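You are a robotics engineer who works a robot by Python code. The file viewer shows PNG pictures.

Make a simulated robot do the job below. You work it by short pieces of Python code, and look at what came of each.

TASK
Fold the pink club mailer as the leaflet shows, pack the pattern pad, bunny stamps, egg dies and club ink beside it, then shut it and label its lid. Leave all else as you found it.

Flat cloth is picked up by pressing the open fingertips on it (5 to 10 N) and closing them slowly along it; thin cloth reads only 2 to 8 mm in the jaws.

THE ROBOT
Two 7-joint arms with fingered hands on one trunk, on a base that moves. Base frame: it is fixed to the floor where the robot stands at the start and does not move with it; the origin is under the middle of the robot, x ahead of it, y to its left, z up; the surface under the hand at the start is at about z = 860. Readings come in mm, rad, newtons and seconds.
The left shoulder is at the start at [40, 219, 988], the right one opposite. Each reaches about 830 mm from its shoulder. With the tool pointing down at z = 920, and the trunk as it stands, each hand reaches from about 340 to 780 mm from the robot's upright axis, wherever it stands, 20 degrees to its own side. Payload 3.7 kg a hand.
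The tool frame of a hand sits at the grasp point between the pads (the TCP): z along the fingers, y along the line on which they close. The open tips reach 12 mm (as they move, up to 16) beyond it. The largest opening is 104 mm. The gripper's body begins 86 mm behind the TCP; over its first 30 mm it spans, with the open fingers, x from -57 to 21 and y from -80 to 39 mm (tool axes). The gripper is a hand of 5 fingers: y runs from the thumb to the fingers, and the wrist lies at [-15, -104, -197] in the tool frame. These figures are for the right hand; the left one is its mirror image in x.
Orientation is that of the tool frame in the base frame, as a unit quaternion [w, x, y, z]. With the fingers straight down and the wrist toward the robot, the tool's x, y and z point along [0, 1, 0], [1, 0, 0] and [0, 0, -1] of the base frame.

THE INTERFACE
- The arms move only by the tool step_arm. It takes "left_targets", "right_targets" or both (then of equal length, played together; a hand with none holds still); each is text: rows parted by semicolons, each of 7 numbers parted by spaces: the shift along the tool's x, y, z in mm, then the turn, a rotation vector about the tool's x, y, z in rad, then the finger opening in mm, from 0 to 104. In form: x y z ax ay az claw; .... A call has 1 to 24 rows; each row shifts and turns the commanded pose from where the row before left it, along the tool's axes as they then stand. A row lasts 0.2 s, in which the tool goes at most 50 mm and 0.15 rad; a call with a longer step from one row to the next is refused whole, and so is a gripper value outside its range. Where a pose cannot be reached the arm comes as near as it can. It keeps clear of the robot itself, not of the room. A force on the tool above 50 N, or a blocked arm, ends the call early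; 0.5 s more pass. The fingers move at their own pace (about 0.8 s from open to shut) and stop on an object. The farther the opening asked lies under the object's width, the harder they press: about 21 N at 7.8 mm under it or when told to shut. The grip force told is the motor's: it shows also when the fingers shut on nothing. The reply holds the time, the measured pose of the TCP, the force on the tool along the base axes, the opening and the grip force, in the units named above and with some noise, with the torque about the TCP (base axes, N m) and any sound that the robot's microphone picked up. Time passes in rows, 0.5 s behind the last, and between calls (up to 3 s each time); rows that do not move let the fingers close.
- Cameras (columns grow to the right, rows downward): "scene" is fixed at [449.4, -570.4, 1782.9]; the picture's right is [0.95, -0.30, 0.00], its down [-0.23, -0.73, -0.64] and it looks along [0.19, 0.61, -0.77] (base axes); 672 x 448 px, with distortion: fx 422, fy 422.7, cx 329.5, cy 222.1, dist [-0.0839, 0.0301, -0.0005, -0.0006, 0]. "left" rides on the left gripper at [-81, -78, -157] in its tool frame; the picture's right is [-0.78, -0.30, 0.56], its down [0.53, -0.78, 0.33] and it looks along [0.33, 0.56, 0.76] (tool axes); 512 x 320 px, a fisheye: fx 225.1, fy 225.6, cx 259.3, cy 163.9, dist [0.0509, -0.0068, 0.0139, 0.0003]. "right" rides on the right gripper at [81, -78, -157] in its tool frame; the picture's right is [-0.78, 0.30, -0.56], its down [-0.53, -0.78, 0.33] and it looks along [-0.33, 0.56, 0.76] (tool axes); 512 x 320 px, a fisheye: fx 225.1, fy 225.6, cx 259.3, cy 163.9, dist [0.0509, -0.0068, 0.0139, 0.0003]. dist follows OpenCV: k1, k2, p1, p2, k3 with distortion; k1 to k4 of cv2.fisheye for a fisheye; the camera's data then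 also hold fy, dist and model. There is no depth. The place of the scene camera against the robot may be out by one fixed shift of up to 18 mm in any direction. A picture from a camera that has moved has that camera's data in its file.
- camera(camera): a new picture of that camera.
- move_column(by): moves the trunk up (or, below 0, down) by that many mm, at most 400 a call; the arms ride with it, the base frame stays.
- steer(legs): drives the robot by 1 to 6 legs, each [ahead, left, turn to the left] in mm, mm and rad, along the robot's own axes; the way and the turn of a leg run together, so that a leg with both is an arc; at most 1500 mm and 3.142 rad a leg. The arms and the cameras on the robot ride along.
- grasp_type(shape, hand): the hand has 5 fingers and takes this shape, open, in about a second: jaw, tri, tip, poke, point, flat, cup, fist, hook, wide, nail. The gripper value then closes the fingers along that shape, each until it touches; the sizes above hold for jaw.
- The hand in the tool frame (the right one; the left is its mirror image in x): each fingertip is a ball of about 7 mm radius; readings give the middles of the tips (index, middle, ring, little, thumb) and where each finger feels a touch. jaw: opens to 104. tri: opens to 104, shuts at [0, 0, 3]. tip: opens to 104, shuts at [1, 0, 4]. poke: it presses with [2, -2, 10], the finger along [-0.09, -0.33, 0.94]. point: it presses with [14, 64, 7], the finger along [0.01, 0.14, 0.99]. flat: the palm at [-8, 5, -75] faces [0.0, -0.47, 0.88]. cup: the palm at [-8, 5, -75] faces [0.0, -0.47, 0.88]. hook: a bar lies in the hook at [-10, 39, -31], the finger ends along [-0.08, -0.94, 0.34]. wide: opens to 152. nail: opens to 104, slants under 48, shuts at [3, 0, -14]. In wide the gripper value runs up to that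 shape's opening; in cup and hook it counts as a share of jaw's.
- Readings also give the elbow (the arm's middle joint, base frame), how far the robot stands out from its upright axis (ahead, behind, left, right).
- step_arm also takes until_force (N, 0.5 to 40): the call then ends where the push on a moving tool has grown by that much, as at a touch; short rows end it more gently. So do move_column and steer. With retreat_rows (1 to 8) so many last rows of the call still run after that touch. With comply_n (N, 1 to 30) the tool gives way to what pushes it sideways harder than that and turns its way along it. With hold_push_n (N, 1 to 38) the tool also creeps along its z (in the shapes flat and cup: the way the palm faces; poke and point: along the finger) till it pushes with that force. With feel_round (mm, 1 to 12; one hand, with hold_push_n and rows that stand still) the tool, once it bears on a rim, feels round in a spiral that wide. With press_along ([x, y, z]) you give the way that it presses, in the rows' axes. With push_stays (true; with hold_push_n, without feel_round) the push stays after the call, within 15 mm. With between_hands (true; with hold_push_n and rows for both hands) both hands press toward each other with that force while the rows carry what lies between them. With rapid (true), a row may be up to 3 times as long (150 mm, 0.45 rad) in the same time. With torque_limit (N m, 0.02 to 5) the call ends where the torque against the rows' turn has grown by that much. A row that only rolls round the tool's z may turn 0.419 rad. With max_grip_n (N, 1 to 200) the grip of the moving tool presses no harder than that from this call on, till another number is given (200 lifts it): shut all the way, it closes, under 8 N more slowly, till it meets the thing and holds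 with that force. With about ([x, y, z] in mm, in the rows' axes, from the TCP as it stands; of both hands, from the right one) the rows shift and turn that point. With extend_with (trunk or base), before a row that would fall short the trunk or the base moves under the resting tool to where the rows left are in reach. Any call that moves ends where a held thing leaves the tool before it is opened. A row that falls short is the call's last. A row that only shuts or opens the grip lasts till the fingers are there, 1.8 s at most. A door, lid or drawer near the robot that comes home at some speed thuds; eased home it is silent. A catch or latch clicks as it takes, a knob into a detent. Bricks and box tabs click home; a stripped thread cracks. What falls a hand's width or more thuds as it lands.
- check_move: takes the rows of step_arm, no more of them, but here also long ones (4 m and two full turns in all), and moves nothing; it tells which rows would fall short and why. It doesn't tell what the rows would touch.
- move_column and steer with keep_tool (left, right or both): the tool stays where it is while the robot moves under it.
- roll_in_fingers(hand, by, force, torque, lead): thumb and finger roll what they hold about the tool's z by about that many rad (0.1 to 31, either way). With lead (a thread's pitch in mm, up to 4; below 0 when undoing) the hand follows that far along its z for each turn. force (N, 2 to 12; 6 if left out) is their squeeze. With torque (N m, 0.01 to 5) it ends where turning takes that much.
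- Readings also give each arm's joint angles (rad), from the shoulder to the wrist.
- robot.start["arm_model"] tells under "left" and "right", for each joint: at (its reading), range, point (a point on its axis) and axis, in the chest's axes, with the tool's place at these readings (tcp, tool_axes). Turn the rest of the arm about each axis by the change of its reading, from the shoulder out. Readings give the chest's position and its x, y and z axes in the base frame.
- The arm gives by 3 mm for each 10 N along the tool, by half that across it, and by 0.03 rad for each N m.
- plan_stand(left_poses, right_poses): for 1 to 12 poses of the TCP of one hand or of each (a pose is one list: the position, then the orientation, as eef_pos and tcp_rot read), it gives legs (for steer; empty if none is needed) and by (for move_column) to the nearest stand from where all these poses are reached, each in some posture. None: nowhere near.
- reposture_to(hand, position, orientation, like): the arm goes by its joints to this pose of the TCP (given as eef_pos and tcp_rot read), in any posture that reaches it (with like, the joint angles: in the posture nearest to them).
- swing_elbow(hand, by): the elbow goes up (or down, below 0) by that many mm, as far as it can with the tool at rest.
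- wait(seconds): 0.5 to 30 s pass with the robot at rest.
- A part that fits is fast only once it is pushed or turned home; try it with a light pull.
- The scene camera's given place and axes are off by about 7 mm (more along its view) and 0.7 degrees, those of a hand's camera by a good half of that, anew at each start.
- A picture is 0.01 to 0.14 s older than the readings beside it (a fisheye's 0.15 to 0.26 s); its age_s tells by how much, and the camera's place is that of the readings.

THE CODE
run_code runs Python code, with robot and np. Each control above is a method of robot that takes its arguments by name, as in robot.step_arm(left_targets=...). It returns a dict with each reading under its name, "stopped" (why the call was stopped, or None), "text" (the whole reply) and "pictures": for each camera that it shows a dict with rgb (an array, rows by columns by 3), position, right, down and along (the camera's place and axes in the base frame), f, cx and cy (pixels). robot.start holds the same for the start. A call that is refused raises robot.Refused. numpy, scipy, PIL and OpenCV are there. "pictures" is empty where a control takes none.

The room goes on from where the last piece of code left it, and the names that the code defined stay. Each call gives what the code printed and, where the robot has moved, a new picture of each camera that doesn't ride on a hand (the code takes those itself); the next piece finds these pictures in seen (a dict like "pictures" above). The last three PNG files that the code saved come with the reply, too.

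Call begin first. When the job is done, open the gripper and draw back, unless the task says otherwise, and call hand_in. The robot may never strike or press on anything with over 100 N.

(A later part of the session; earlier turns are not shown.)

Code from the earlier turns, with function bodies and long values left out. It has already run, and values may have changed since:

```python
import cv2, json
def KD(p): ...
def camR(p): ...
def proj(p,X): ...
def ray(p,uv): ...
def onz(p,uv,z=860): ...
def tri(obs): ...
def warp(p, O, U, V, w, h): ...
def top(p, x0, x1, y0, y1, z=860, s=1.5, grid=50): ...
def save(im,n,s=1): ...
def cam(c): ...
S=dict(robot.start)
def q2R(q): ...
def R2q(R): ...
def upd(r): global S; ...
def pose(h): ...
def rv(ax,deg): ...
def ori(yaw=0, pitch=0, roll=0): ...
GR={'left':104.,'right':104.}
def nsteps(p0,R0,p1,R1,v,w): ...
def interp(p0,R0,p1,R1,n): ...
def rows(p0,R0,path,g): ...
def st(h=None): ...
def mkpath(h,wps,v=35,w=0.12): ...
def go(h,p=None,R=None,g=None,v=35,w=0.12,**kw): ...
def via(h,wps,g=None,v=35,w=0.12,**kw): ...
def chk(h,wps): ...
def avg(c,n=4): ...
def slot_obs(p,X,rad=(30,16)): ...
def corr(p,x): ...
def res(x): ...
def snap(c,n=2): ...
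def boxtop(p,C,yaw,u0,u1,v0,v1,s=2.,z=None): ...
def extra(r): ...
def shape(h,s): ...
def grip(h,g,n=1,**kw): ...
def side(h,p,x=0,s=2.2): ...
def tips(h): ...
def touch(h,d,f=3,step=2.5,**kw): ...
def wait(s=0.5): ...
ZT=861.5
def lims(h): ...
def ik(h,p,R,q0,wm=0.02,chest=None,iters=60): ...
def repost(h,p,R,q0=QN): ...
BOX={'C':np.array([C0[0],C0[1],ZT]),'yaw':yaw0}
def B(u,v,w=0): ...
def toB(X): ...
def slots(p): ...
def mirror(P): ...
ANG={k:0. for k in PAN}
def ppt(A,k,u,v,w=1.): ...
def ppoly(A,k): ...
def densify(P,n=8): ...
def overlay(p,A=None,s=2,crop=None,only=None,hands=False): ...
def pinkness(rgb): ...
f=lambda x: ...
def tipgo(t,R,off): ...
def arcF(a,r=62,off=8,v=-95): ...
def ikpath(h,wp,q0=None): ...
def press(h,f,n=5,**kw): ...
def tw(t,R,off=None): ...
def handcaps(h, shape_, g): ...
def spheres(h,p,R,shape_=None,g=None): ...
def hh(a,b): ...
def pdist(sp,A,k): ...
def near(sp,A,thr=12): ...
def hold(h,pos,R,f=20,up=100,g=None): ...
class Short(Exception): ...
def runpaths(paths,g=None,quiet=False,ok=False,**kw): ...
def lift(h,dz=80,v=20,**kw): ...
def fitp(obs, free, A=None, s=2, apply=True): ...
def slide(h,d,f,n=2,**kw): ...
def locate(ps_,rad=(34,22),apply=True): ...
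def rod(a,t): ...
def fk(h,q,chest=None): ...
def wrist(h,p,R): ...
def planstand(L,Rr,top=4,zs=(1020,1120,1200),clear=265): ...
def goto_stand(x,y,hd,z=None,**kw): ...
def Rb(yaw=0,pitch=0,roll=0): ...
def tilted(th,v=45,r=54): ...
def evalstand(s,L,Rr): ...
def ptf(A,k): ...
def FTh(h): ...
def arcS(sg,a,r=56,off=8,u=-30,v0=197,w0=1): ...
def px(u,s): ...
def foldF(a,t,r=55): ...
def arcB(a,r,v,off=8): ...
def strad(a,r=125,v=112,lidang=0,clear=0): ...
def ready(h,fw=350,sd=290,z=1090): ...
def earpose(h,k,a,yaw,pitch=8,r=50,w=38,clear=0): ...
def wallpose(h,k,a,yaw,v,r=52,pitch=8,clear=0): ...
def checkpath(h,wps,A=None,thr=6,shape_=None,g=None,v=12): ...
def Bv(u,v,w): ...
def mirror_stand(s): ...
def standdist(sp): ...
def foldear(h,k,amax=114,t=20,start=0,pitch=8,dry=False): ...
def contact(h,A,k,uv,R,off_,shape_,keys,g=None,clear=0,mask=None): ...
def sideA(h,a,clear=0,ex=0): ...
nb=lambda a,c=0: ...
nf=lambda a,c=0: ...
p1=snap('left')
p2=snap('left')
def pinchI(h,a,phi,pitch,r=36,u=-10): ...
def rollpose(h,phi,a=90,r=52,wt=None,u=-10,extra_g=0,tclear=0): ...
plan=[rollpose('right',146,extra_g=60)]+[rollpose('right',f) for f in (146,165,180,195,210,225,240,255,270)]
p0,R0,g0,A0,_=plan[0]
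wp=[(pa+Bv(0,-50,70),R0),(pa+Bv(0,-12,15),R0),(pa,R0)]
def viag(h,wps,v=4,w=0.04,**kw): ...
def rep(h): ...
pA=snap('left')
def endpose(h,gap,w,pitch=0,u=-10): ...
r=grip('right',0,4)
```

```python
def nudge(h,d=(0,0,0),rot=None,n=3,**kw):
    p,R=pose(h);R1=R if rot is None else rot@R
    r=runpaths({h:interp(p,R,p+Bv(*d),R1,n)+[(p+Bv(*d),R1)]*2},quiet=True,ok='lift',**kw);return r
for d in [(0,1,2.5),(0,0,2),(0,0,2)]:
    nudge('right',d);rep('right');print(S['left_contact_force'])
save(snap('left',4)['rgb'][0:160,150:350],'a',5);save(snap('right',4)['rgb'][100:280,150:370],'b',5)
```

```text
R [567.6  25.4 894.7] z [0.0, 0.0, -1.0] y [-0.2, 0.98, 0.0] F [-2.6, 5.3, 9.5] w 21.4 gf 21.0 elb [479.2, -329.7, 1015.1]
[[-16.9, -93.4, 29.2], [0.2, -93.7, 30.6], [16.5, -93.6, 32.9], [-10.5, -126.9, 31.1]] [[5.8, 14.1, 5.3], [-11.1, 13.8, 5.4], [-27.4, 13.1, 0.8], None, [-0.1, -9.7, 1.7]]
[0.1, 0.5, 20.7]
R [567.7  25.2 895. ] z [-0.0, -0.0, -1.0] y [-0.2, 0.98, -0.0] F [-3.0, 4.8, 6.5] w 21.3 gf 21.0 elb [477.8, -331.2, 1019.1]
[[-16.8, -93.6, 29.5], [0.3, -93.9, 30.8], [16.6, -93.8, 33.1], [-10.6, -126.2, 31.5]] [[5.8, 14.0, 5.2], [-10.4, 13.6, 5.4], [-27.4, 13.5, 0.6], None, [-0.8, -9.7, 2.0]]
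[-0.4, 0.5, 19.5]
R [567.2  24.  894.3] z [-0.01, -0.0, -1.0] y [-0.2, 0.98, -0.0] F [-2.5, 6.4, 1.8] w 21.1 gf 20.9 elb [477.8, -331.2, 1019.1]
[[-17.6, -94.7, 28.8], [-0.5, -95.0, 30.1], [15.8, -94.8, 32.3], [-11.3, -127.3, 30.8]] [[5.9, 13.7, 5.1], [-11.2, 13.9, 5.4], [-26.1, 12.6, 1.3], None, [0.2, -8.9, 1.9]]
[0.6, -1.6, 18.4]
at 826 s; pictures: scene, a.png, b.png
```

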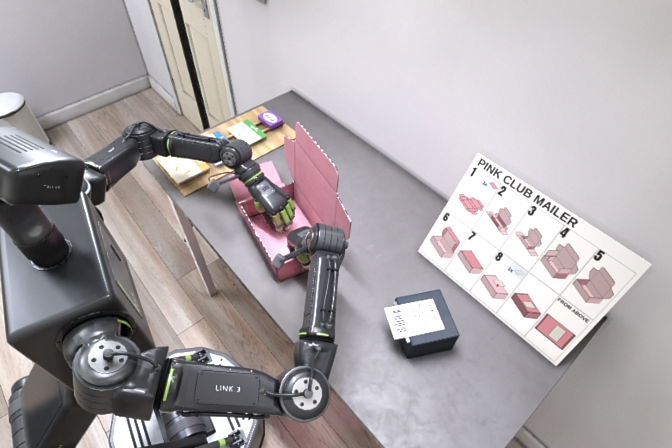

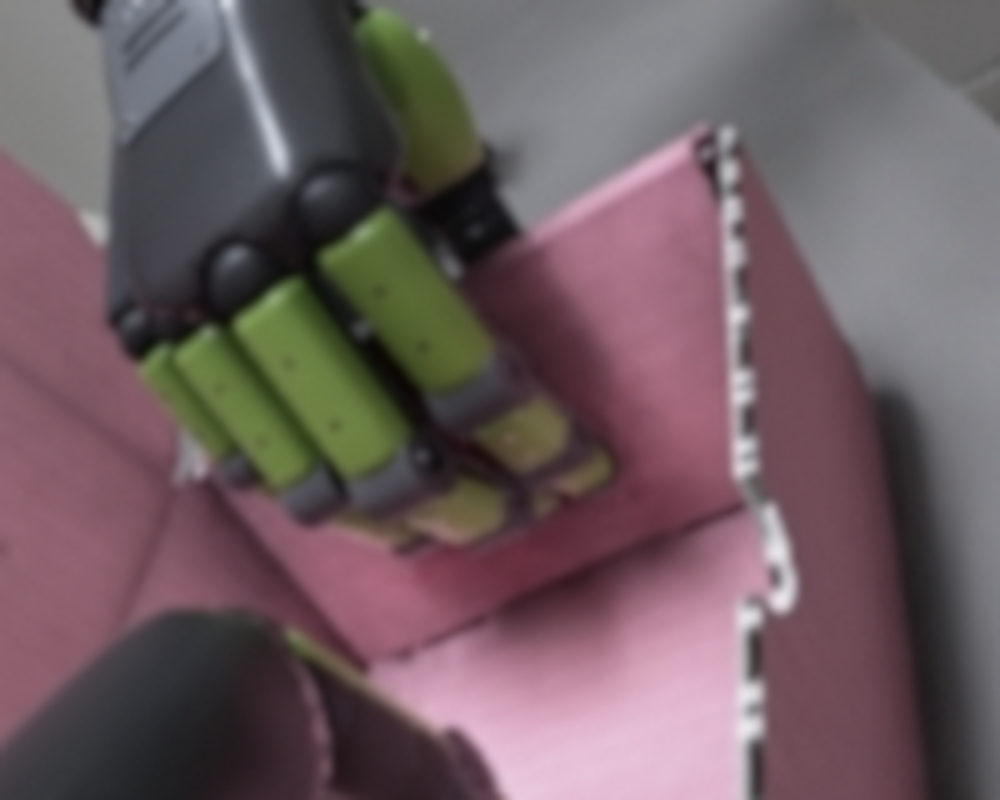

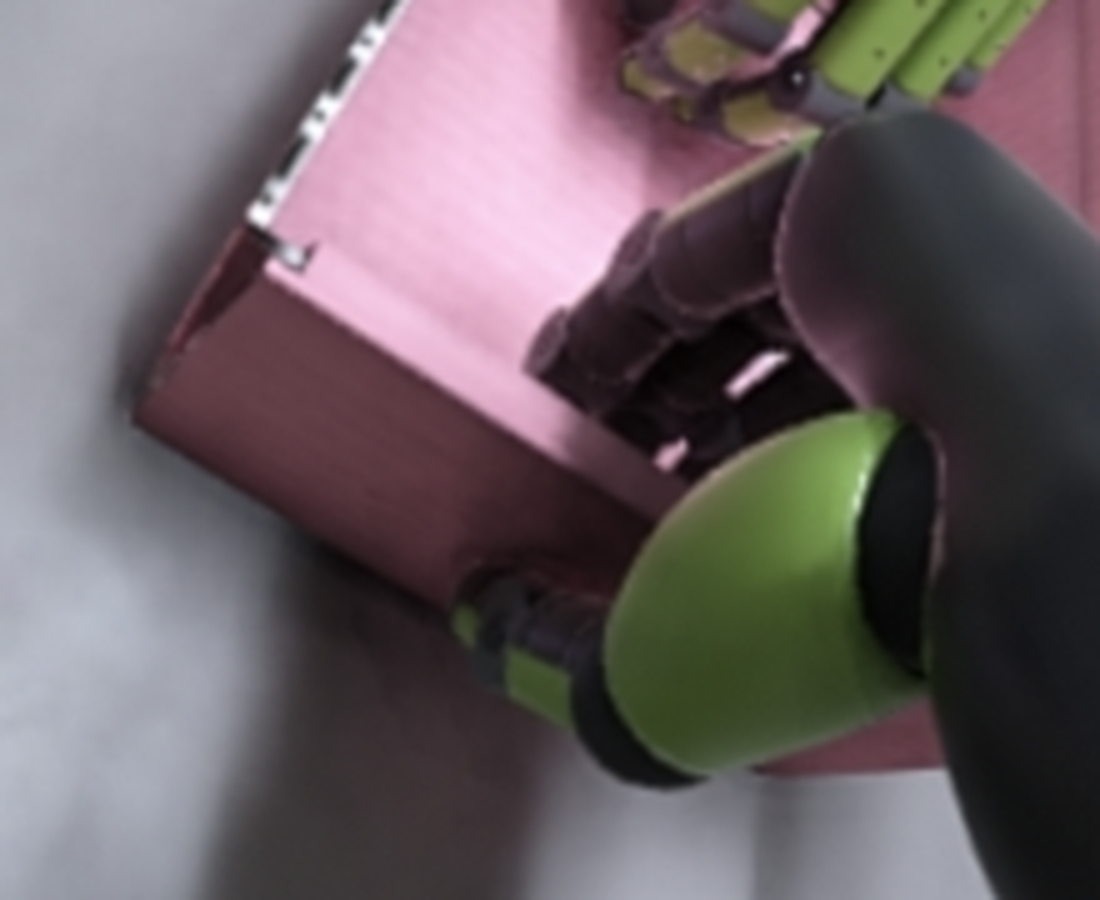

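```python
pl=snap('left',4);pr=snap('right',4)
def cp(u,org,s): return (np.array(u,float)+0.5)/s-0.5+org
for u in [(745,510),(560,582),(372,664)]: print('edge on floor',toB(onz(pl,cp(u,(150,0),5),ZT+2)[0]))
print('B corner',[toB(x) if i==0 else x for i,x in enumerate(tri([(pl,cp((706,124),(150,0),5)),(pr,cp((266,270),(150,100),5))]))])
print('front wall corner',[toB(x) if i==0 else x for i,x in enumerate(tri([(pl,cp((726,128),(150,0),5)),(pr,cp((256,220),(150,100),5))]))])
for B_,C_ in ((90,72),(115,47),(135,27)):
    A=dict(ANG,OR=90,SR=B_,IR=C_)
    print(B_,toB(ppt(A,'IR',0,-271.5)),toB(ppt(A,'IR',0,-200)))
A=dict(ANG,OR=90,SR=115,IR=47)
save(overlay(pl,A,s=10,crop=(260,10,320,60),only=['OR','SR','IR','F']),'a');save(overlay(pr,A,s=10,crop=(170,125,260,200),only=['OR','SR','IR','F']),'b')
```

```text
edge on floor [-42.7 -93.2   2. ]
edge on floor [ 10.3 -96.    2. ]
edge on floor [ 77.4 -97.7   2. ]
B corner [array([ -76.8, -122. ,   75.4]), [array([-0.2,  0.1]), array([-0.4, -0.1])]]
front wall corner [array([ -80.8, -116.6,   74.6]), [array([-0.2,  0.1]), array([-0.4, -0.1])]]
90 [ -0.  -91.4   7.5] [  -0.  -113.5   75.5]
115 [  0. -92.   5.] [   0.  -114.1   73. ]
135 [ -0.  -93.2   3.3] [  -0.  -115.3   71.3]
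at 826 s; pictures: a.png, b.png
```

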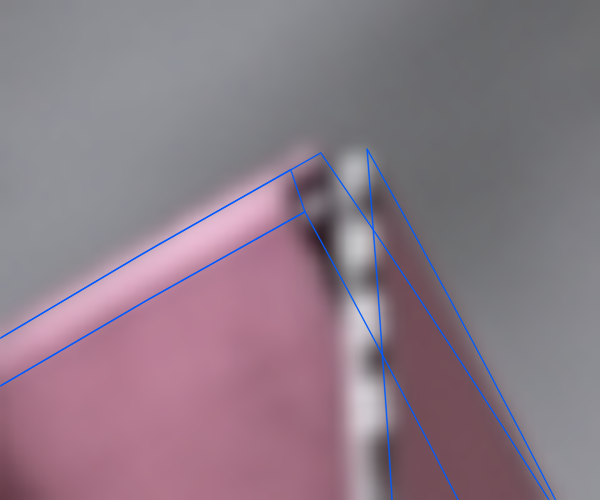

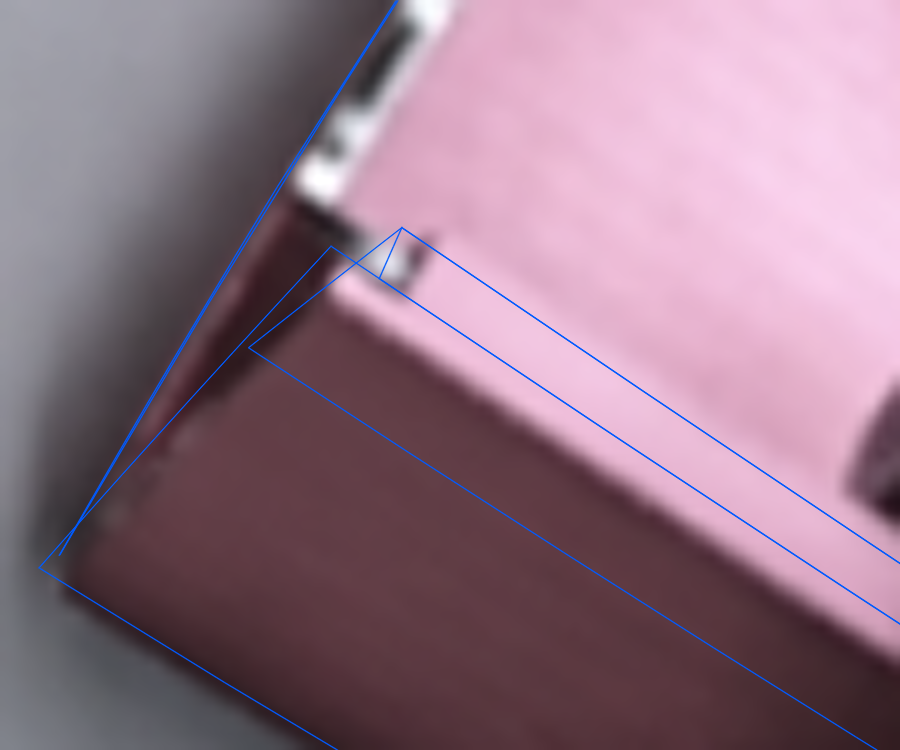

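```python
grip('right',30,2);rep('right')
p,R,g=endpose('right',30,13)
go('right',p,R,v=3);rep('right')
p,R,g=endpose('right',22,12.5)
r=viag('right',[(p,R,22)]);r=grip('right',0,4);rep('right');print(r['text'][-300:])
save(snap('left',4)['rgb'][0:160,150:350],'a',5)
```

```text
R [566.7  23.5 894.7] z [-0.0, -0.01, -1.0] y [-0.2, 0.98, -0.01] F [-0.7, 0.3, 0.8] w 30.1 gf 0.0 elb [479.0, -327.8, 1021.0]
[[-16.7, -92.8, 29.8], [0.2, -93.1, 30.9], [15.2, -92.7, 33.3], [-12.5, -132.1, 31.8]] [[5.0, 15.9, 6.4], [-12.2, 15.1, 3.8], None, None, None]
R [570.   28.1 877.2] z [0.0, 0.0, -1.0] y [-0.2, 0.98, 0.0] F [-0.7, 0.9, 2.4] w 30.6 gf 0.0 elb [476.3, -328.2, 1007.7]
R [570.   28.1 877.2] z [0.0, 0.0, -1.0] y [-0.2, 0.98, 0.0] F [-0.7, 0.9, 2.4] w 30.6 gf 0.0 elb [476.3, -328.2, 1007.7]
[[-12.5, -88.9, 12.6], [4.4, -89.3, 13.8], [19.4, -89.0, 16.2], [-7.8, -129.2, 14.2]] [[5.3, 15.4, 5.0], [-12.2, 14.9, 3.3], None, None, [0.6, -12.7, 2.4]]
R [570.3  27.2 876.2] z [0.0, -0.0, -1.0] y [-0.2, 0.98, -0.0] F [2.5, -1.5, 4.3] w 25.4 gf 15.8 elb [476.3, -328.2, 1007.7]
R [569.6  25.7 875.6] z [0.0, -0.01, -1.0] y [-0.2, 0.98, -0.01] F [3.4, -3.9, 3.9] w 21.6 gf 21.0 elb [476.3, -328.2, 1007.7]
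[[-13.1, -95.8, 10.8], [3.0, -95.9, 11.0], [19.5, -95.5, 14.5], [-7.5, -126.7, 11.9]] [[5.0, 12.2, 3.3], [-11.3, 11.8, 3.8], [-27.4, 11.2, 0.9], None, [-0.2, -9.6, 2.2]]
rn about the tool's z of: [3.316, -2.443]
trunk travel left (down, up): [-354.0, 117.0]
robot x, y, heading: [102.0, -44.8, 0.224]
stands out: [537.0, 372.0, 526.0, 440.0]
chest position: [99.9, -40.5, 1117.0]
chest axes: [[0.9745, 0.2242, -0.0002], [-0.2242, 0.9745, 0.0005], [0.0003, -0.0004, 1.0]]
at 832 s; pictures: scene, a.png
```

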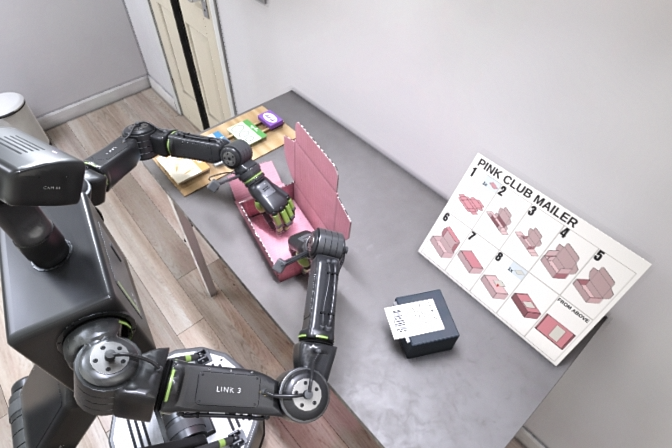

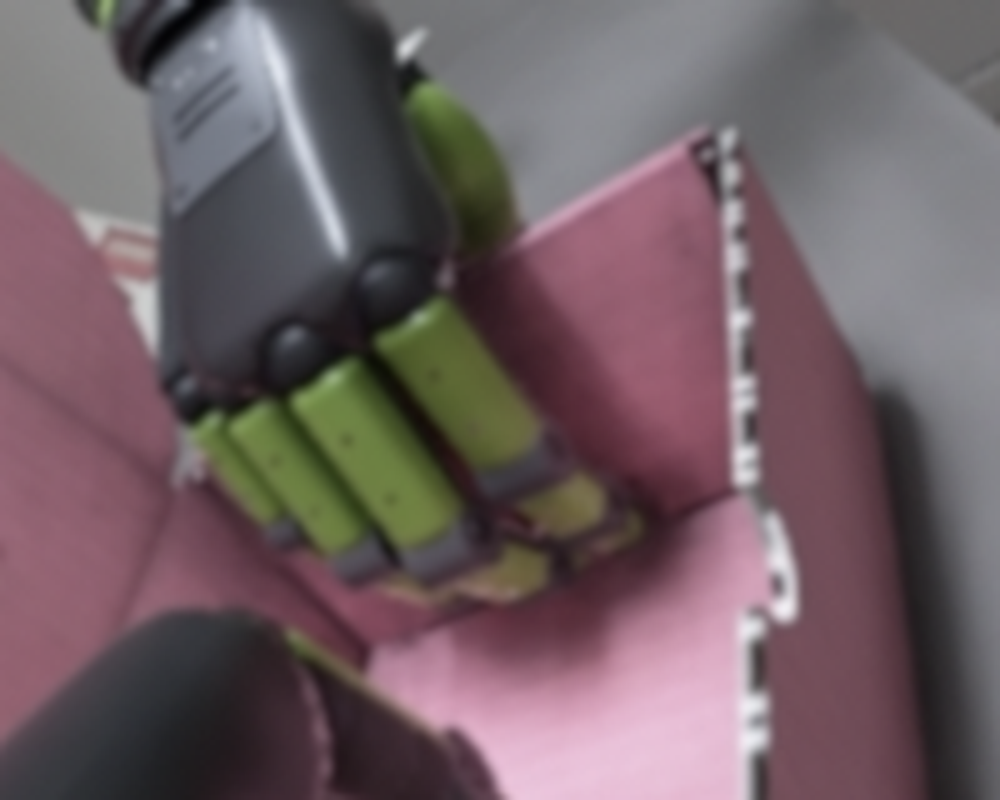

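```python
r=wait(5);extra(r);rep('right')
nudge('right',(0,-1.5,2));rep('right')
uax=Bv(1,0,0)
for i in range(2):
    nudge('right',(0,-0.5,0.7),rot=rv(uax,3));rep('right');print(S['left_contact_force'])
save(snap('left',4)['rgb'][0:160,150:350],'a',5)
```

```text
R [571.9  25.1 875. ] z [0.0, -0.01, -1.0] y [-0.2, 0.98, -0.01] F [3.3, -6.9, 2.7] w 19.9 gf 20.7 elb [476.3, -328.2, 1007.7]
[[-11.8, -99.0, 10.5], [4.4, -97.3, 11.7], [20.6, -98.4, 14.7], [-6.2, -125.9, 11.7]] [[4.9, 10.1, 4.2], [-11.0, 9.1, 3.2], [-27.6, 9.1, -0.4], None, [-0.7, -8.6, 1.1]]
R [570.1  22.8 874.2] z [-0.0, -0.01, -1.0] y [-0.2, 0.98, -0.01] F [3.7, -5.0, -2.4] w 19.5 gf 21.2 elb [475.3, -327.5, 1008.7]
[[-14.0, -100.9, 9.7], [2.2, -99.2, 10.8], [18.4, -100.2, 13.8], [-7.7, -126.9, 11.8]] [[5.4, 10.2, 3.6], [-10.5, 9.9, 3.6], [-27.1, 9.0, 0.6], None, [-1.4, -6.9, 1.3]]
R [571.2  20.5 875.7] z [-0.01, 0.03, -1.0] y [-0.19, 0.98, 0.03] F [1.9, -6.9, -2.5] w 15.3 gf 21.2 elb [470.7, -335.4, 1002.3]
[[-14.0, -105.5, 11.9], [2.9, -104.4, 12.4], [19.5, -104.8, 15.6], [-8.3, -127.4, 12.5]] [[6.5, 7.3, 3.3], [-10.8, 6.7, 1.4], [-26.8, 7.3, -0.9], None, [0.8, -4.8, 0.8]]
[-1.9, 2.7, 19.4]
R [571.2  20.3 876.8] z [-0.02, 0.09, -1.0] y [-0.2, 0.98, 0.09] F [3.3, -6.1, -1.6] w 10.6 gf 20.6 elb [467.2, -344.3, 994.7]
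[[-13.9, -107.3, 14.0], [2.7, -106.3, 14.3], [18.5, -105.6, 17.1], [-7.5, -126.5, 13.7]] [[5.9, 5.7, 3.5], [-10.8, 5.8, 1.8], [-27.2, 5.4, -1.3], [-42.2, 7.1, -14.0], [-0.3, -4.4, 1.9]]
[-1.5, 3.0, 17.7]
at 841 s; pictures: scene, a.png
```

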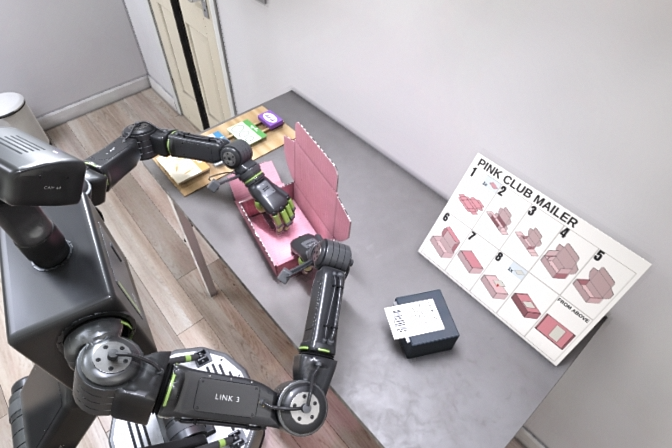

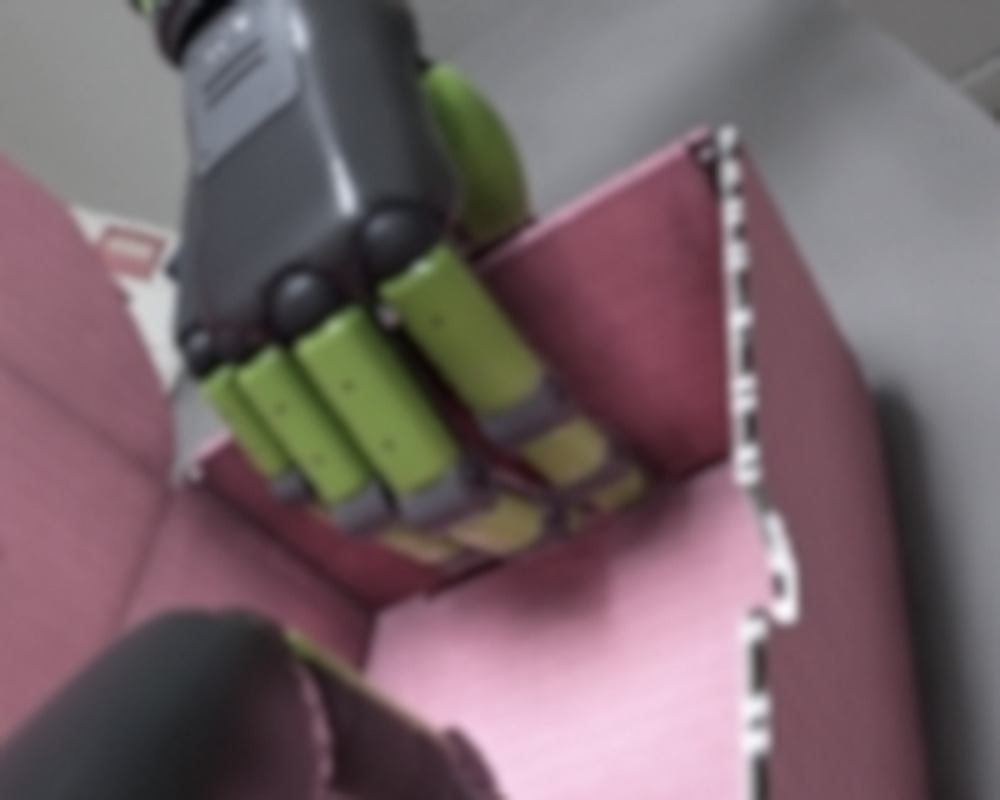

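```python
r=wait(3);extra(r);rep('right');print(list(r.keys()))
nudge('right',(0,1.5,-1),rot=rv(uax,-3));rep('right')
nudge('right',(0,1.5,-2),rot=rv(uax,-3));rep('right')
nudge('right',(0,0,-2),rot=rv(uax,-2));rep('right')
pl=snap('left',4);save(pl['rgb'][0:160,150:350],'a',5)
```

```text
R [571.2  20.7 877. ] z [-0.02, 0.09, -1.0] y [-0.2, 0.97, 0.09] F [2.0, -5.6, -2.5] w 10.6 gf 21.1 elb [467.9, -341.7, 997.3]
[[-13.8, -106.9, 14.3], [2.1, -105.7, 14.1], [18.4, -105.6, 17.1], [-8.1, -125.8, 13.6]] [[6.4, 5.5, 3.3], [-9.9, 5.2, 1.5], [-26.9, 4.5, -0.9], [-41.2, 6.2, -12.7], [-0.6, -3.9, 2.2]]
['stopped', 'text', 't', 'left_eef_pos', 'left_tcp_rot', 'left_contact_force', 'left_mean force', 'left_still pressing with', 'left_moment', 'left_gripper_width', 'left_grasp_force', 'left_shape', 'left_fingertips', 'left_touch', 'left_joint angles', 'left_elbow', 'right_eef_pos', 'right_tcp_rot', 'right_contact_force', 'right_mean force', 'right_moment', 'right_gripper_width', 'right_grasp_force', 'right_shape', 'right_fingertips', 'right_touch', 'right_joint angles', 'right_elbow', 'trunk travel left (down, up)', 'robot x, y, heading', 'stands out', 'chest position', 'chest axes', 'pictures']
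R [570.9  21.2 876.3] z [-0.01, 0.04, -1.0] y [-0.2, 0.98, 0.04] F [2.7, -7.9, 1.2] w 10.7 gf 21.2 elb [470.6, -340.1, 1002.9]
[[-13.0, -107.5, 12.5], [1.2, -105.6, 15.0], [18.2, -105.0, 15.9], [-7.4, -125.5, 12.7]] [[5.7, 5.5, 2.7], [-9.6, 4.6, 0.8], [-26.9, 4.7, -0.8], [-41.9, 5.0, -12.7], [-1.0, -5.5, 1.6]]
R [570.8  22.  875.5] z [-0.0, -0.01, -1.0] y [-0.2, 0.98, -0.01] F [3.1, -10.4, 2.5] w 10.6 gf 20.6 elb [475.7, -327.4, 1009.7]
[[-12.9, -106.8, 11.2], [2.1, -106.0, 13.4], [19.2, -106.1, 15.5], [-7.2, -126.5, 11.9]] [[4.6, 3.9, 2.7], [-9.6, 4.5, 1.5], [-27.4, 4.8, -1.3], None, [-1.0, -4.8, 1.9]]
R [570.7  22.2 875.1] z [0.01, -0.04, -1.0] y [-0.2, 0.98, -0.04] F [2.8, -11.2, 6.5] w 9.9 gf 20.8 elb [478.1, -325.6, 1009.2]
[[-12.9, -106.7, 10.5], [2.7, -106.0, 12.7], [19.2, -105.9, 14.9], [-7.3, -126.3, 11.8]] [[4.5, 4.5, 3.0], [-10.7, 4.0, 0.5], [-27.3, 4.1, -1.2], None, [-1.2, -4.8, 1.4]]
at 848 s; pictures: scene, a.png
```

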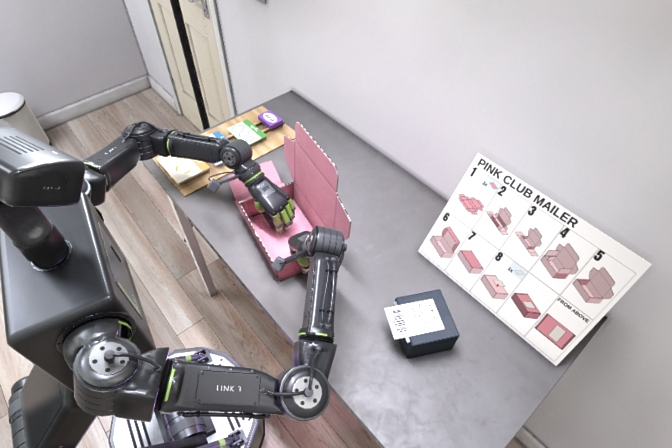

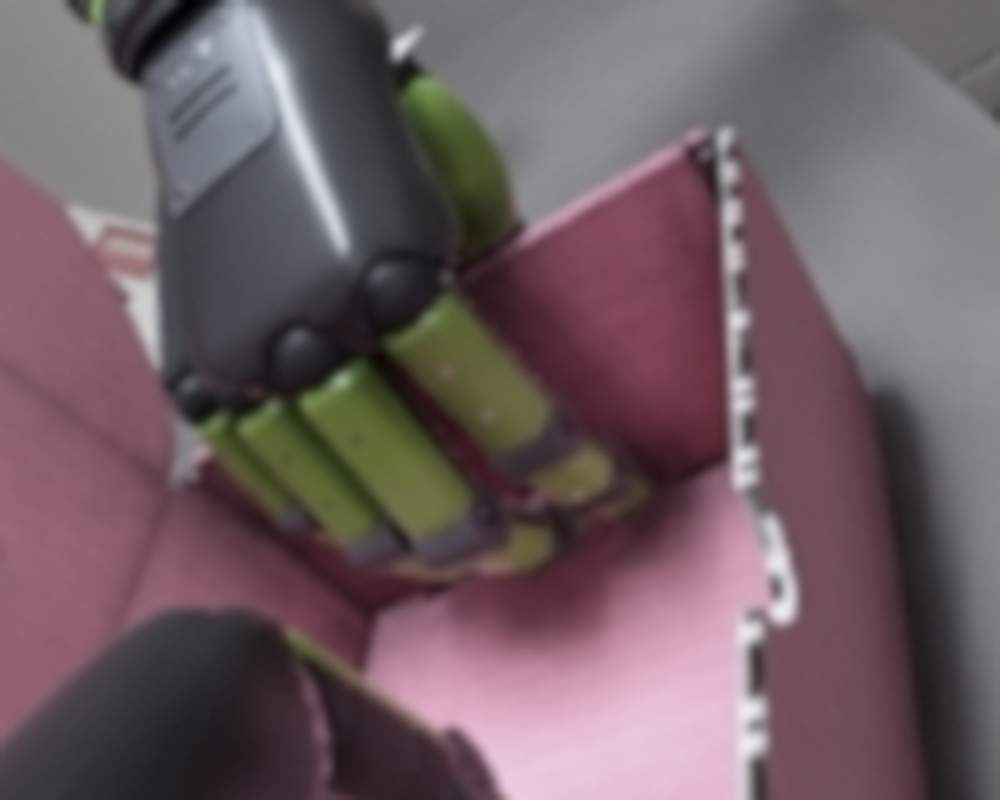

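```python
print({k:v for k,v in S.items() if k not in robot.start})
LOG=[]
def upd(r):
    for k in ('left_touch','right_touch'): S.pop(k,None)
    for k,v in r.items():
        if k!='pictures': S[k]=v
    for l in r['text'].split('\n'):
        if any(w in l.lower() for w in('sound','click','heard','thud','crack','microph')): print('  SOUND:',l);LOG.append((S['t'],l))
    return r
nudge('right',(0,-2,2));grip('right',20,2);rep('right');grip('right',36,2);rep('right')
p,R=pose('right');go('right',p+[0,0,100],Rb(90,0),v=12,ok='lift')
go('right',B(-30,-190,170),Rb(90,0),quiet=True);wait()
ANG['OR']=ANG['SR']=ANG['IR']=90
pl=snap('left',4);pr=snap('right',4)
save(pl['rgb'][0:160,150:350],'a',5);save(overlay(pl),'b');save(overlay(pr),'c')
```

```text
{"right joints allow a turn about the tool's z of": [3.316, -2.443], "left joints allow a turn about the tool's z of": [2.793, -2.967], 'left hand out of reach, approached as far as the arm can': 'row 11 (row 11: joint 4 at its end (1 is at the shoulder); short by 19.0 mm and 0.035 rad)', 'right hand out of reach, approached as far as the arm can': 'row 2 (row 2: joint 4 at its end (1 is at the shoulder); short by 14.0 mm and 0.052 rad)', 'left_mean force': [-1.73, 3.62, 17.57], 'right_mean force': [2.69, -10.52, 5.93], 'left_touch': [None, None, None, None, [-2.8, -17.9, 11.3]], 'stopped in row 14 (left hand)': "the force on the tool changed by as much as was asked; the commanded pose now lies on the row's line, as far along as the tool got", 'stopped in row 13 (left hand)': "the force on the tool changed by as much as was asked; the commanded pose now lies on the row's line, as far along as the tool got", 'stopped in row 6 (left hand)': "the force on the tool changed by as much as was asked; the commanded pose now lies on the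 row's line, as far along as the tool got", 'left_still pressing with': 18, 'right_touch': [[4.5, 4.5, 3.0], [-10.7, 4.0, 0.5], [-27.3, 4.1, -1.2], None, [-1.2, -4.8, 1.4]], 'stopped in row 2 (left hand)': 'the held thing left the tool; the commanded pose is now the measured one', 'right_still pressing with': 18, 'stopped in row 10 (left hand)': "the force on the tool changed by as much as was asked; the commanded pose now lies on the row's line, as far along as the tool got", 'stopped in row 3 (right hand)': 'the held thing left the tool; the commanded pose is now the measured one', 'stopped in row 5 (right hand)': 'the held thing left the tool; the commanded pose is now the measured one'}
R [572.3  22.1 875.7] z [0.01, -0.04, -1.0] y [-0.2, 0.98, -0.04] F [-0.2, 0.3, 0.1] w 20.0 gf 0.0 elb [477.4, -323.8, 1012.1]
[[-13.5, -98.4, 8.3], [2.9, -100.7, 9.3], [20.1, -99.0, 13.8], [-6.4, -132.9, 12.3]] None
R [572.3  22.  875.7] z [0.01, -0.04, -1.0] y [-0.2, 0.98, -0.04] F [0.6, 0.4, 0.6] w 35.4 gf 0.0 elb [477.4, -323.8, 1012.1]
[[-12.7, -90.8, 8.3], [4.8, -91.2, 8.8], [20.0, -91.0, 13.2], [-5.5, -141.2, 12.4]] None
R [569.2  23.8 975.8] z [-0.0, 0.0, -1.0] y [-0.2, 0.98, 0.0] F [0.2, 0.8, -0.5] w 35.4 gf 0.1 elb [490.4, -318.0, 1051.1]
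at 857 s; pictures: scene, a.png, b.png, c.png
```

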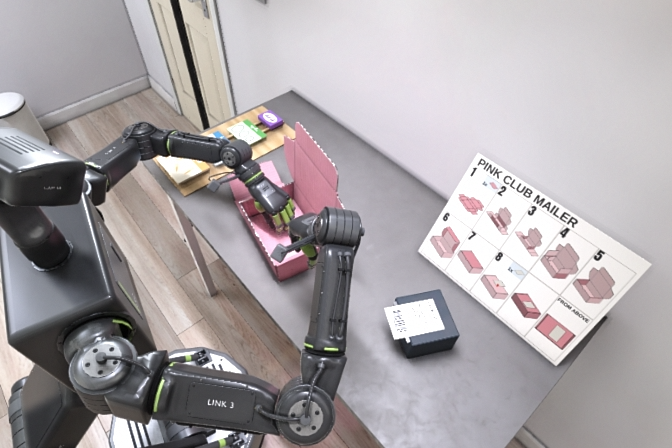

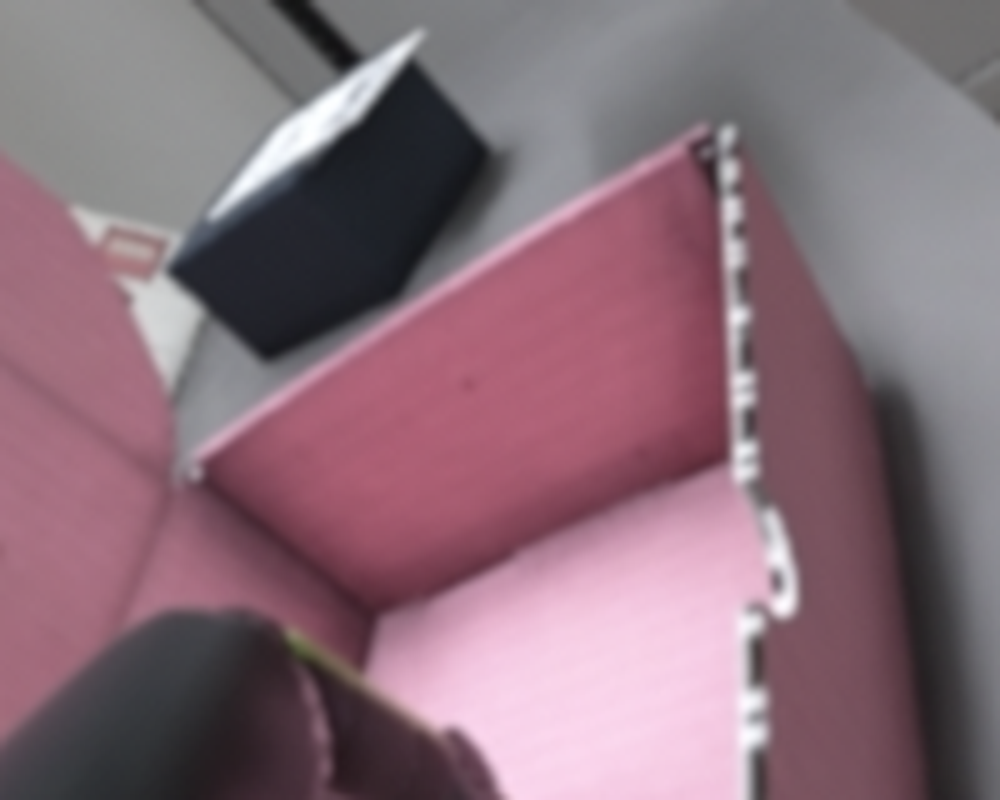

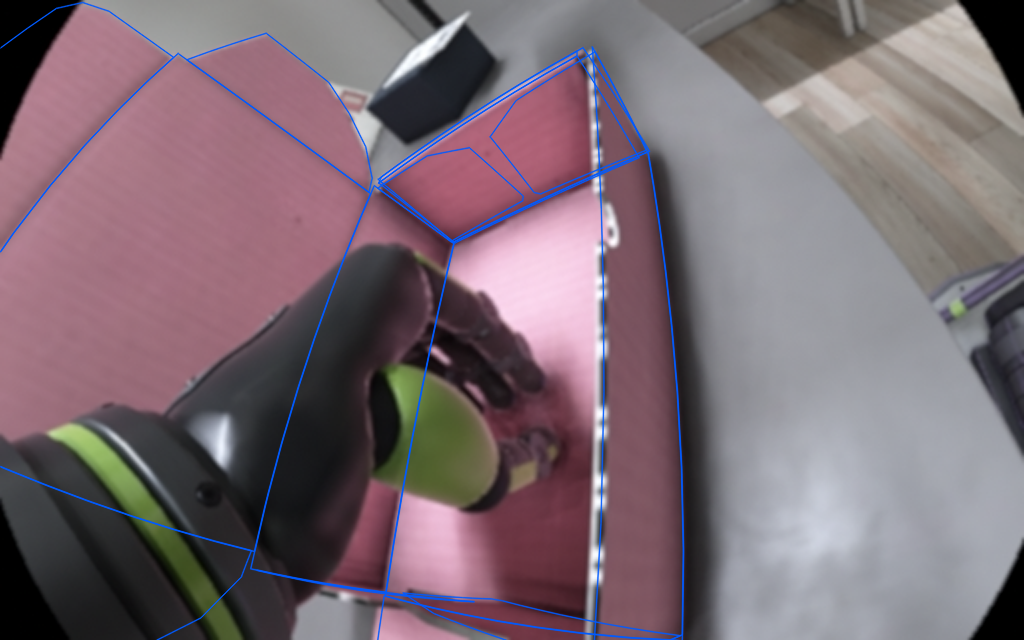

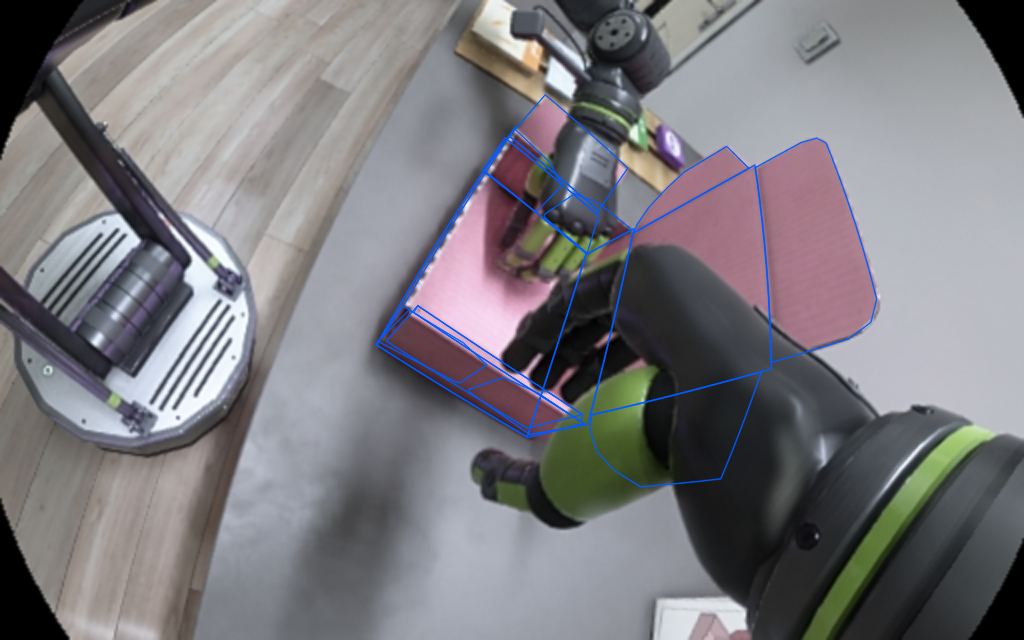

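```python
pl=snap('left',10)
def floorview(p,u0,u1,v0,v1,s=8,z=1.8):
    im=boxtop(p,BOX['C'],BOX['yaw'],u0,u1,v0,v1,s,z=ZT+z).astype(float)
    lo,hi=np.percentile(im,1),np.percentile(im,99.5);im=np.clip((im-lo)/(hi-lo)*255,0,255).astype(np.uint8).copy()
    for v in range(int(np.ceil(v0/5))*5,v1,5): cv2.line(im,(int((v1-v)*s),0),(int((v1-v)*s),12 if v%10 else 25),(0,0,255),1)
    for v in (-112.6,-116.6,112.6,116.6):
        if v0<v<v1:
            for yy in range(0,im.shape[0],40): cv2.line(im,(int((v1-v)*s),yy),(int((v1-v)*s),yy+6),(0,255,0),1)
    return im
save(np.hstack([floorview(q,-60,80,-130,-90,7) for q in (p1,p2,pA,pl)]),'a')
```

```text
at 857 s; pictures: a.png
```

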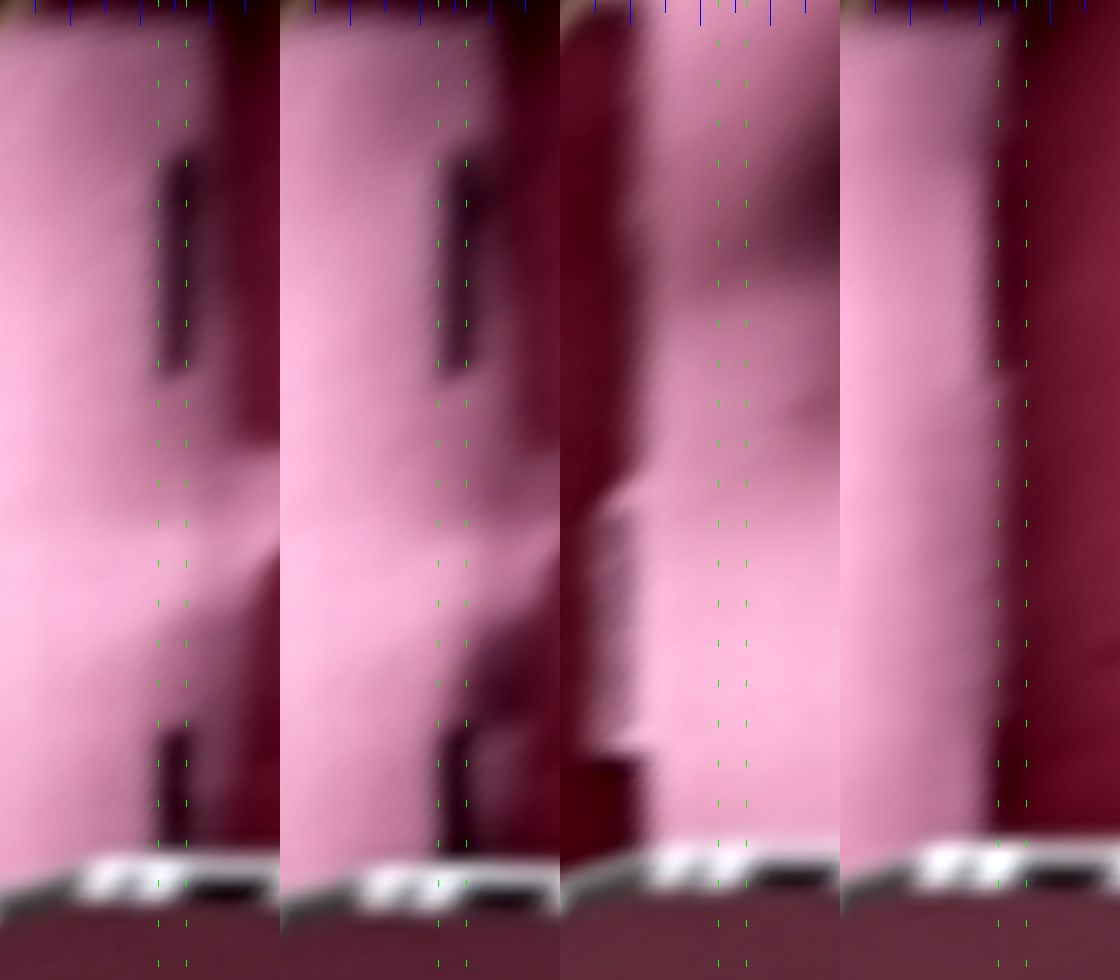

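```python
def shift(a,b,box):
    x0,y0,x1,y1=box;A_=cv2.cvtColor(a['rgb'],cv2.COLOR_RGB2GRAY).astype(np.float32);B_=cv2.cvtColor(b['rgb'],cv2.COLOR_RGB2GRAY).astype(np.float32)
    M=np.array([[1,0,x0],[0,1,y0]],np.float32)
    try: cc,M=cv2.findTransformECC(A_[y0:y1,x0:x1],B_,M,cv2.MOTION_TRANSLATION,(3,100,1e-5),None,1)
    except Exception as e: return None
    return round(cc,2),(M[:,2]-[x0,y0]).round(2).tolist()
for n,b in {'speck':(140,100,158,118),'wingtop':(120,10,145,30),'notch':(296,95,316,130),'stand':(180,45,215,75),'frontcrease':(325,120,350,200),'leftslot':(195,288,235,305),'backcorner':(205,125,232,140)}.items(): print(n,shift(p2,pl,b))
cr=lambda q:cv2.resize(q['rgb'][85:130,215:305],None,fx=11,fy=11,interpolation=cv2.INTER_CUBIC)
a_,b_=cr(p2).copy(),cr(pl).copy()
for im in (a_,b_):
    for xx in range(0,990,110):
        for yy in range(0,495,55): cv2.drawMarker(im,(xx,yy),(0,255,0),0,5,1)
save(np.vstack([a_,b_]),'a')
```

```text
speck (0.97, [-0.84, 0.58])
wingtop (0.97, [-1.21, 0.62])
notch (0.99, [-1.86, 0.25])
stand (0.99, [0.18, -0.07])
frontcrease (1.0, [-0.4, 4.12])
leftslot (1.0, [-0.45, 0.98])
backcorner (1.0, [-0.19, -0.0])
at 857 s; pictures: a.png
```

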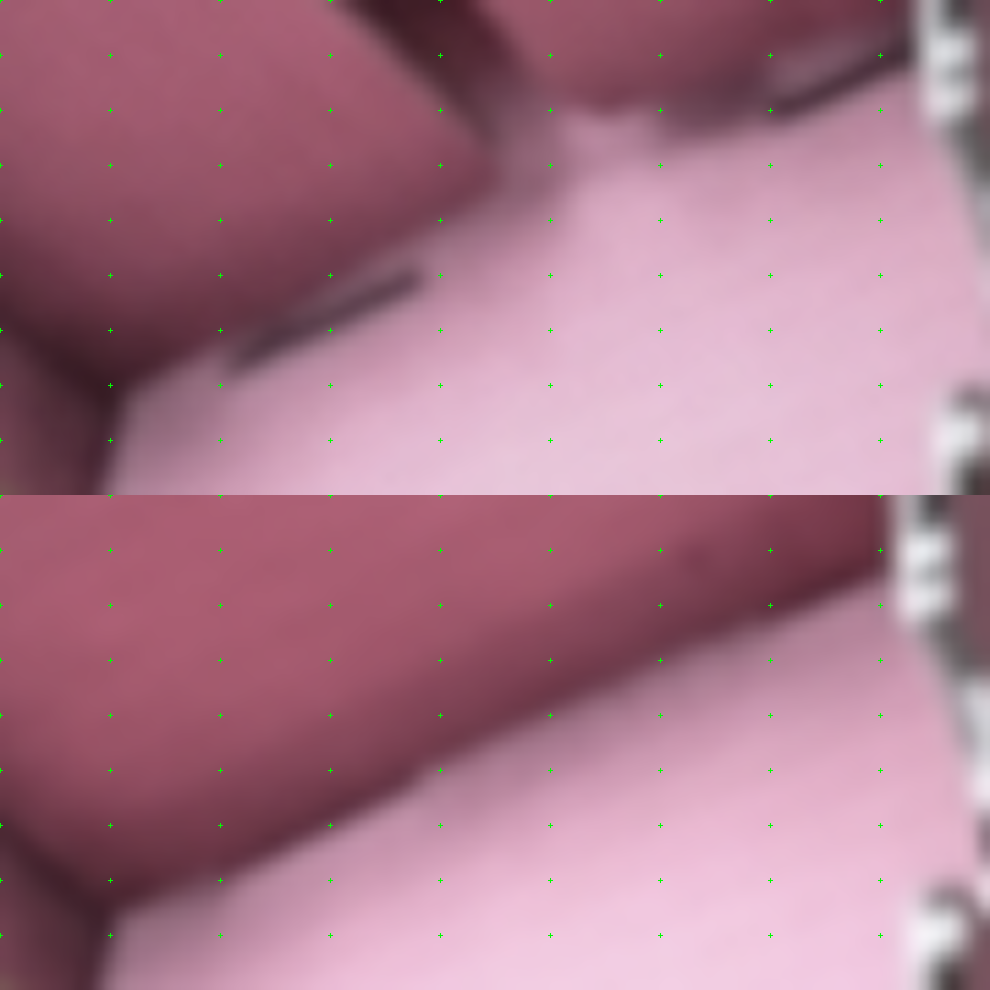

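```python
lift('left',30,v=8);lift('left',110)
go('left',B(-90,170,190),Rb(-55,10),quiet=True)
go('right',B(-90,-130,190),Rb(55,10),g=14,quiet=True)
goto_stand(70,110,10)
Rh=Rb(70,5);ph=B(-15,-35,13.5)
print(near(spheres('right',ph,Rh),ANG,25))
go('right',ph+[0,0,150],Rh,quiet=True);go('right',ph+[0,0,5],Rh,v=20,quiet=True)
press('right',18,n=7,push_stays=True)
grip('left',60,2)
pr=snap('right',4);save(overlay(pr),'a');PR_L0=pr
save(floorview(pr,-60,80,90,130,7),'b')
```

```text
stand [63.7, 116.1, 0.174] [68.9, 114.8, 1114.8]
base -0@[0, -15, 3] | low 2
R [549.8 100.6 876.9] z [0.02, 0.08, -1.0] y [0.15, 0.98, 0.09] F [-0.2, -4.0, 19.1] w 14.0 gf 0.0 elb [391.6, -263.8, 1002.0]
at 874 s; pictures: scene, a.png, b.png
```

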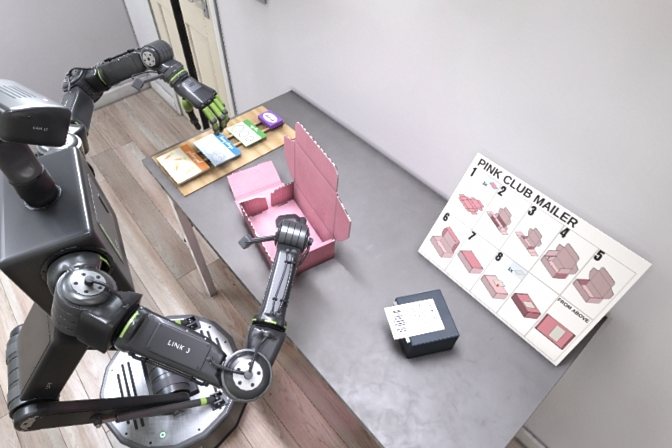

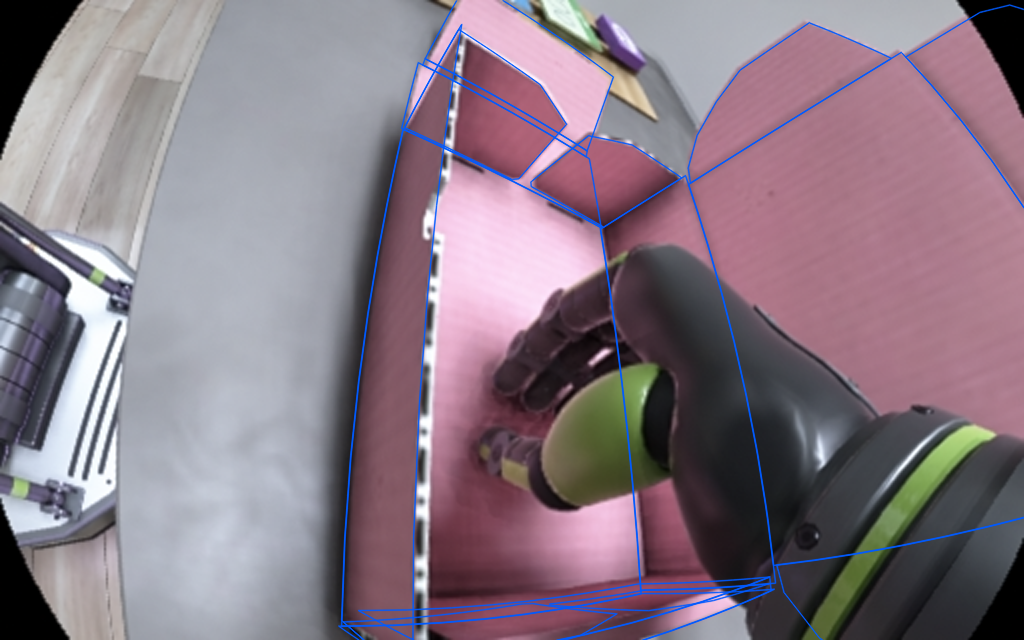

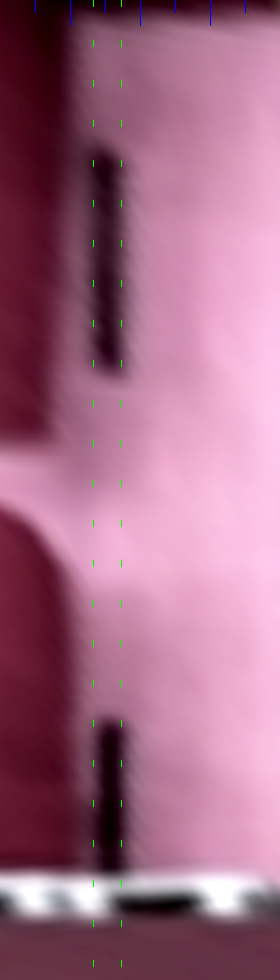

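```python
ANG['F']=87;ANG['OL']=0;ANG['SL']=ANG['IL']=20.5
TH60=np.array([0,-37.3,3.2]);R25=Rb(-90,25)
wp=[tw(B(-10,275,130),R25,TH60),tw(B(-10,274,36),R25,TH60)]
checkpath('left',wp)
sp=spheres('left',*wp[-1]);Q=toB(sp[0]);print([(v,round((Q[:,2]-sp[1])[Q[:,1]+sp[1]>v].min())) for v in (300,345)])
via('left',wp[:1],quiet=True);via('left',wp[1:],v=15,quiet=True)
p0,R0,_=pinchI('left',1,92,3,r=38)
via('left',[tw(B(-10,250,33),R25,TH60),(p0,R0)],v=6);rep('left')
grip('left',0,3,max_grip_n=200);wait(1);rep('left');print(S['left_fingertips'])
save(overlay(snap('right'),pinchI('left',1,92,3)[2]),'a');save(overlay(snap('left'),pinchI('left',1,92,3)[2]),'b')
```

```text
path: hands 182.1 {'IL': 13}
[(300, 61), (345, 120)]
L [505.4 327.  905.8] z [0.01, -0.05, -1.0] y [0.2, -0.98, 0.05] F [-0.7, 1.7, 0.4] w 59.8 gf 0.1 elb [246.5, 591.4, 1047.5]
L [505.4 327.  905.8] z [0.01, -0.05, -1.0] y [0.2, -0.98, 0.05] F [-0.7, 1.7, 0.4] w 59.8 gf 0.1 elb [246.5, 591.4, 1047.5]
[[-17.0, 160.9, 42.2], [-0.3, 159.1, 42.2], [16.5, 158.4, 44.9], [-11.7, 234.0, 39.6]] [None, None, None, None, [-0.8, -35.4, -26.4]]
L [505.9 327.  905.4] z [0.01, -0.05, -1.0] y [0.2, -0.98, 0.06] F [-0.6, 1.0, -0.2] w 0.4 gf 20.9 elb [247.7, 588.3, 1052.4]
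[[-16.0, 199.9, 42.2], [-3.5, 198.7, 41.9], [16.2, 198.1, 44.3], [-11.9, 211.9, 40.9]] [[-5.2, -8.3, 3.1], [7.0, -7.3, 4.1], None, None, [-0.8, -11.2, 0.8]]
[[-4.9, -4.1, 1.5], [7.6, -2.8, 1.9], [27.3, -2.0, -0.5], [42.6, 2.0, -12.2], [-0.8, -16.1, 2.1]]
at 884 s; pictures: scene, a.png, b.png
```

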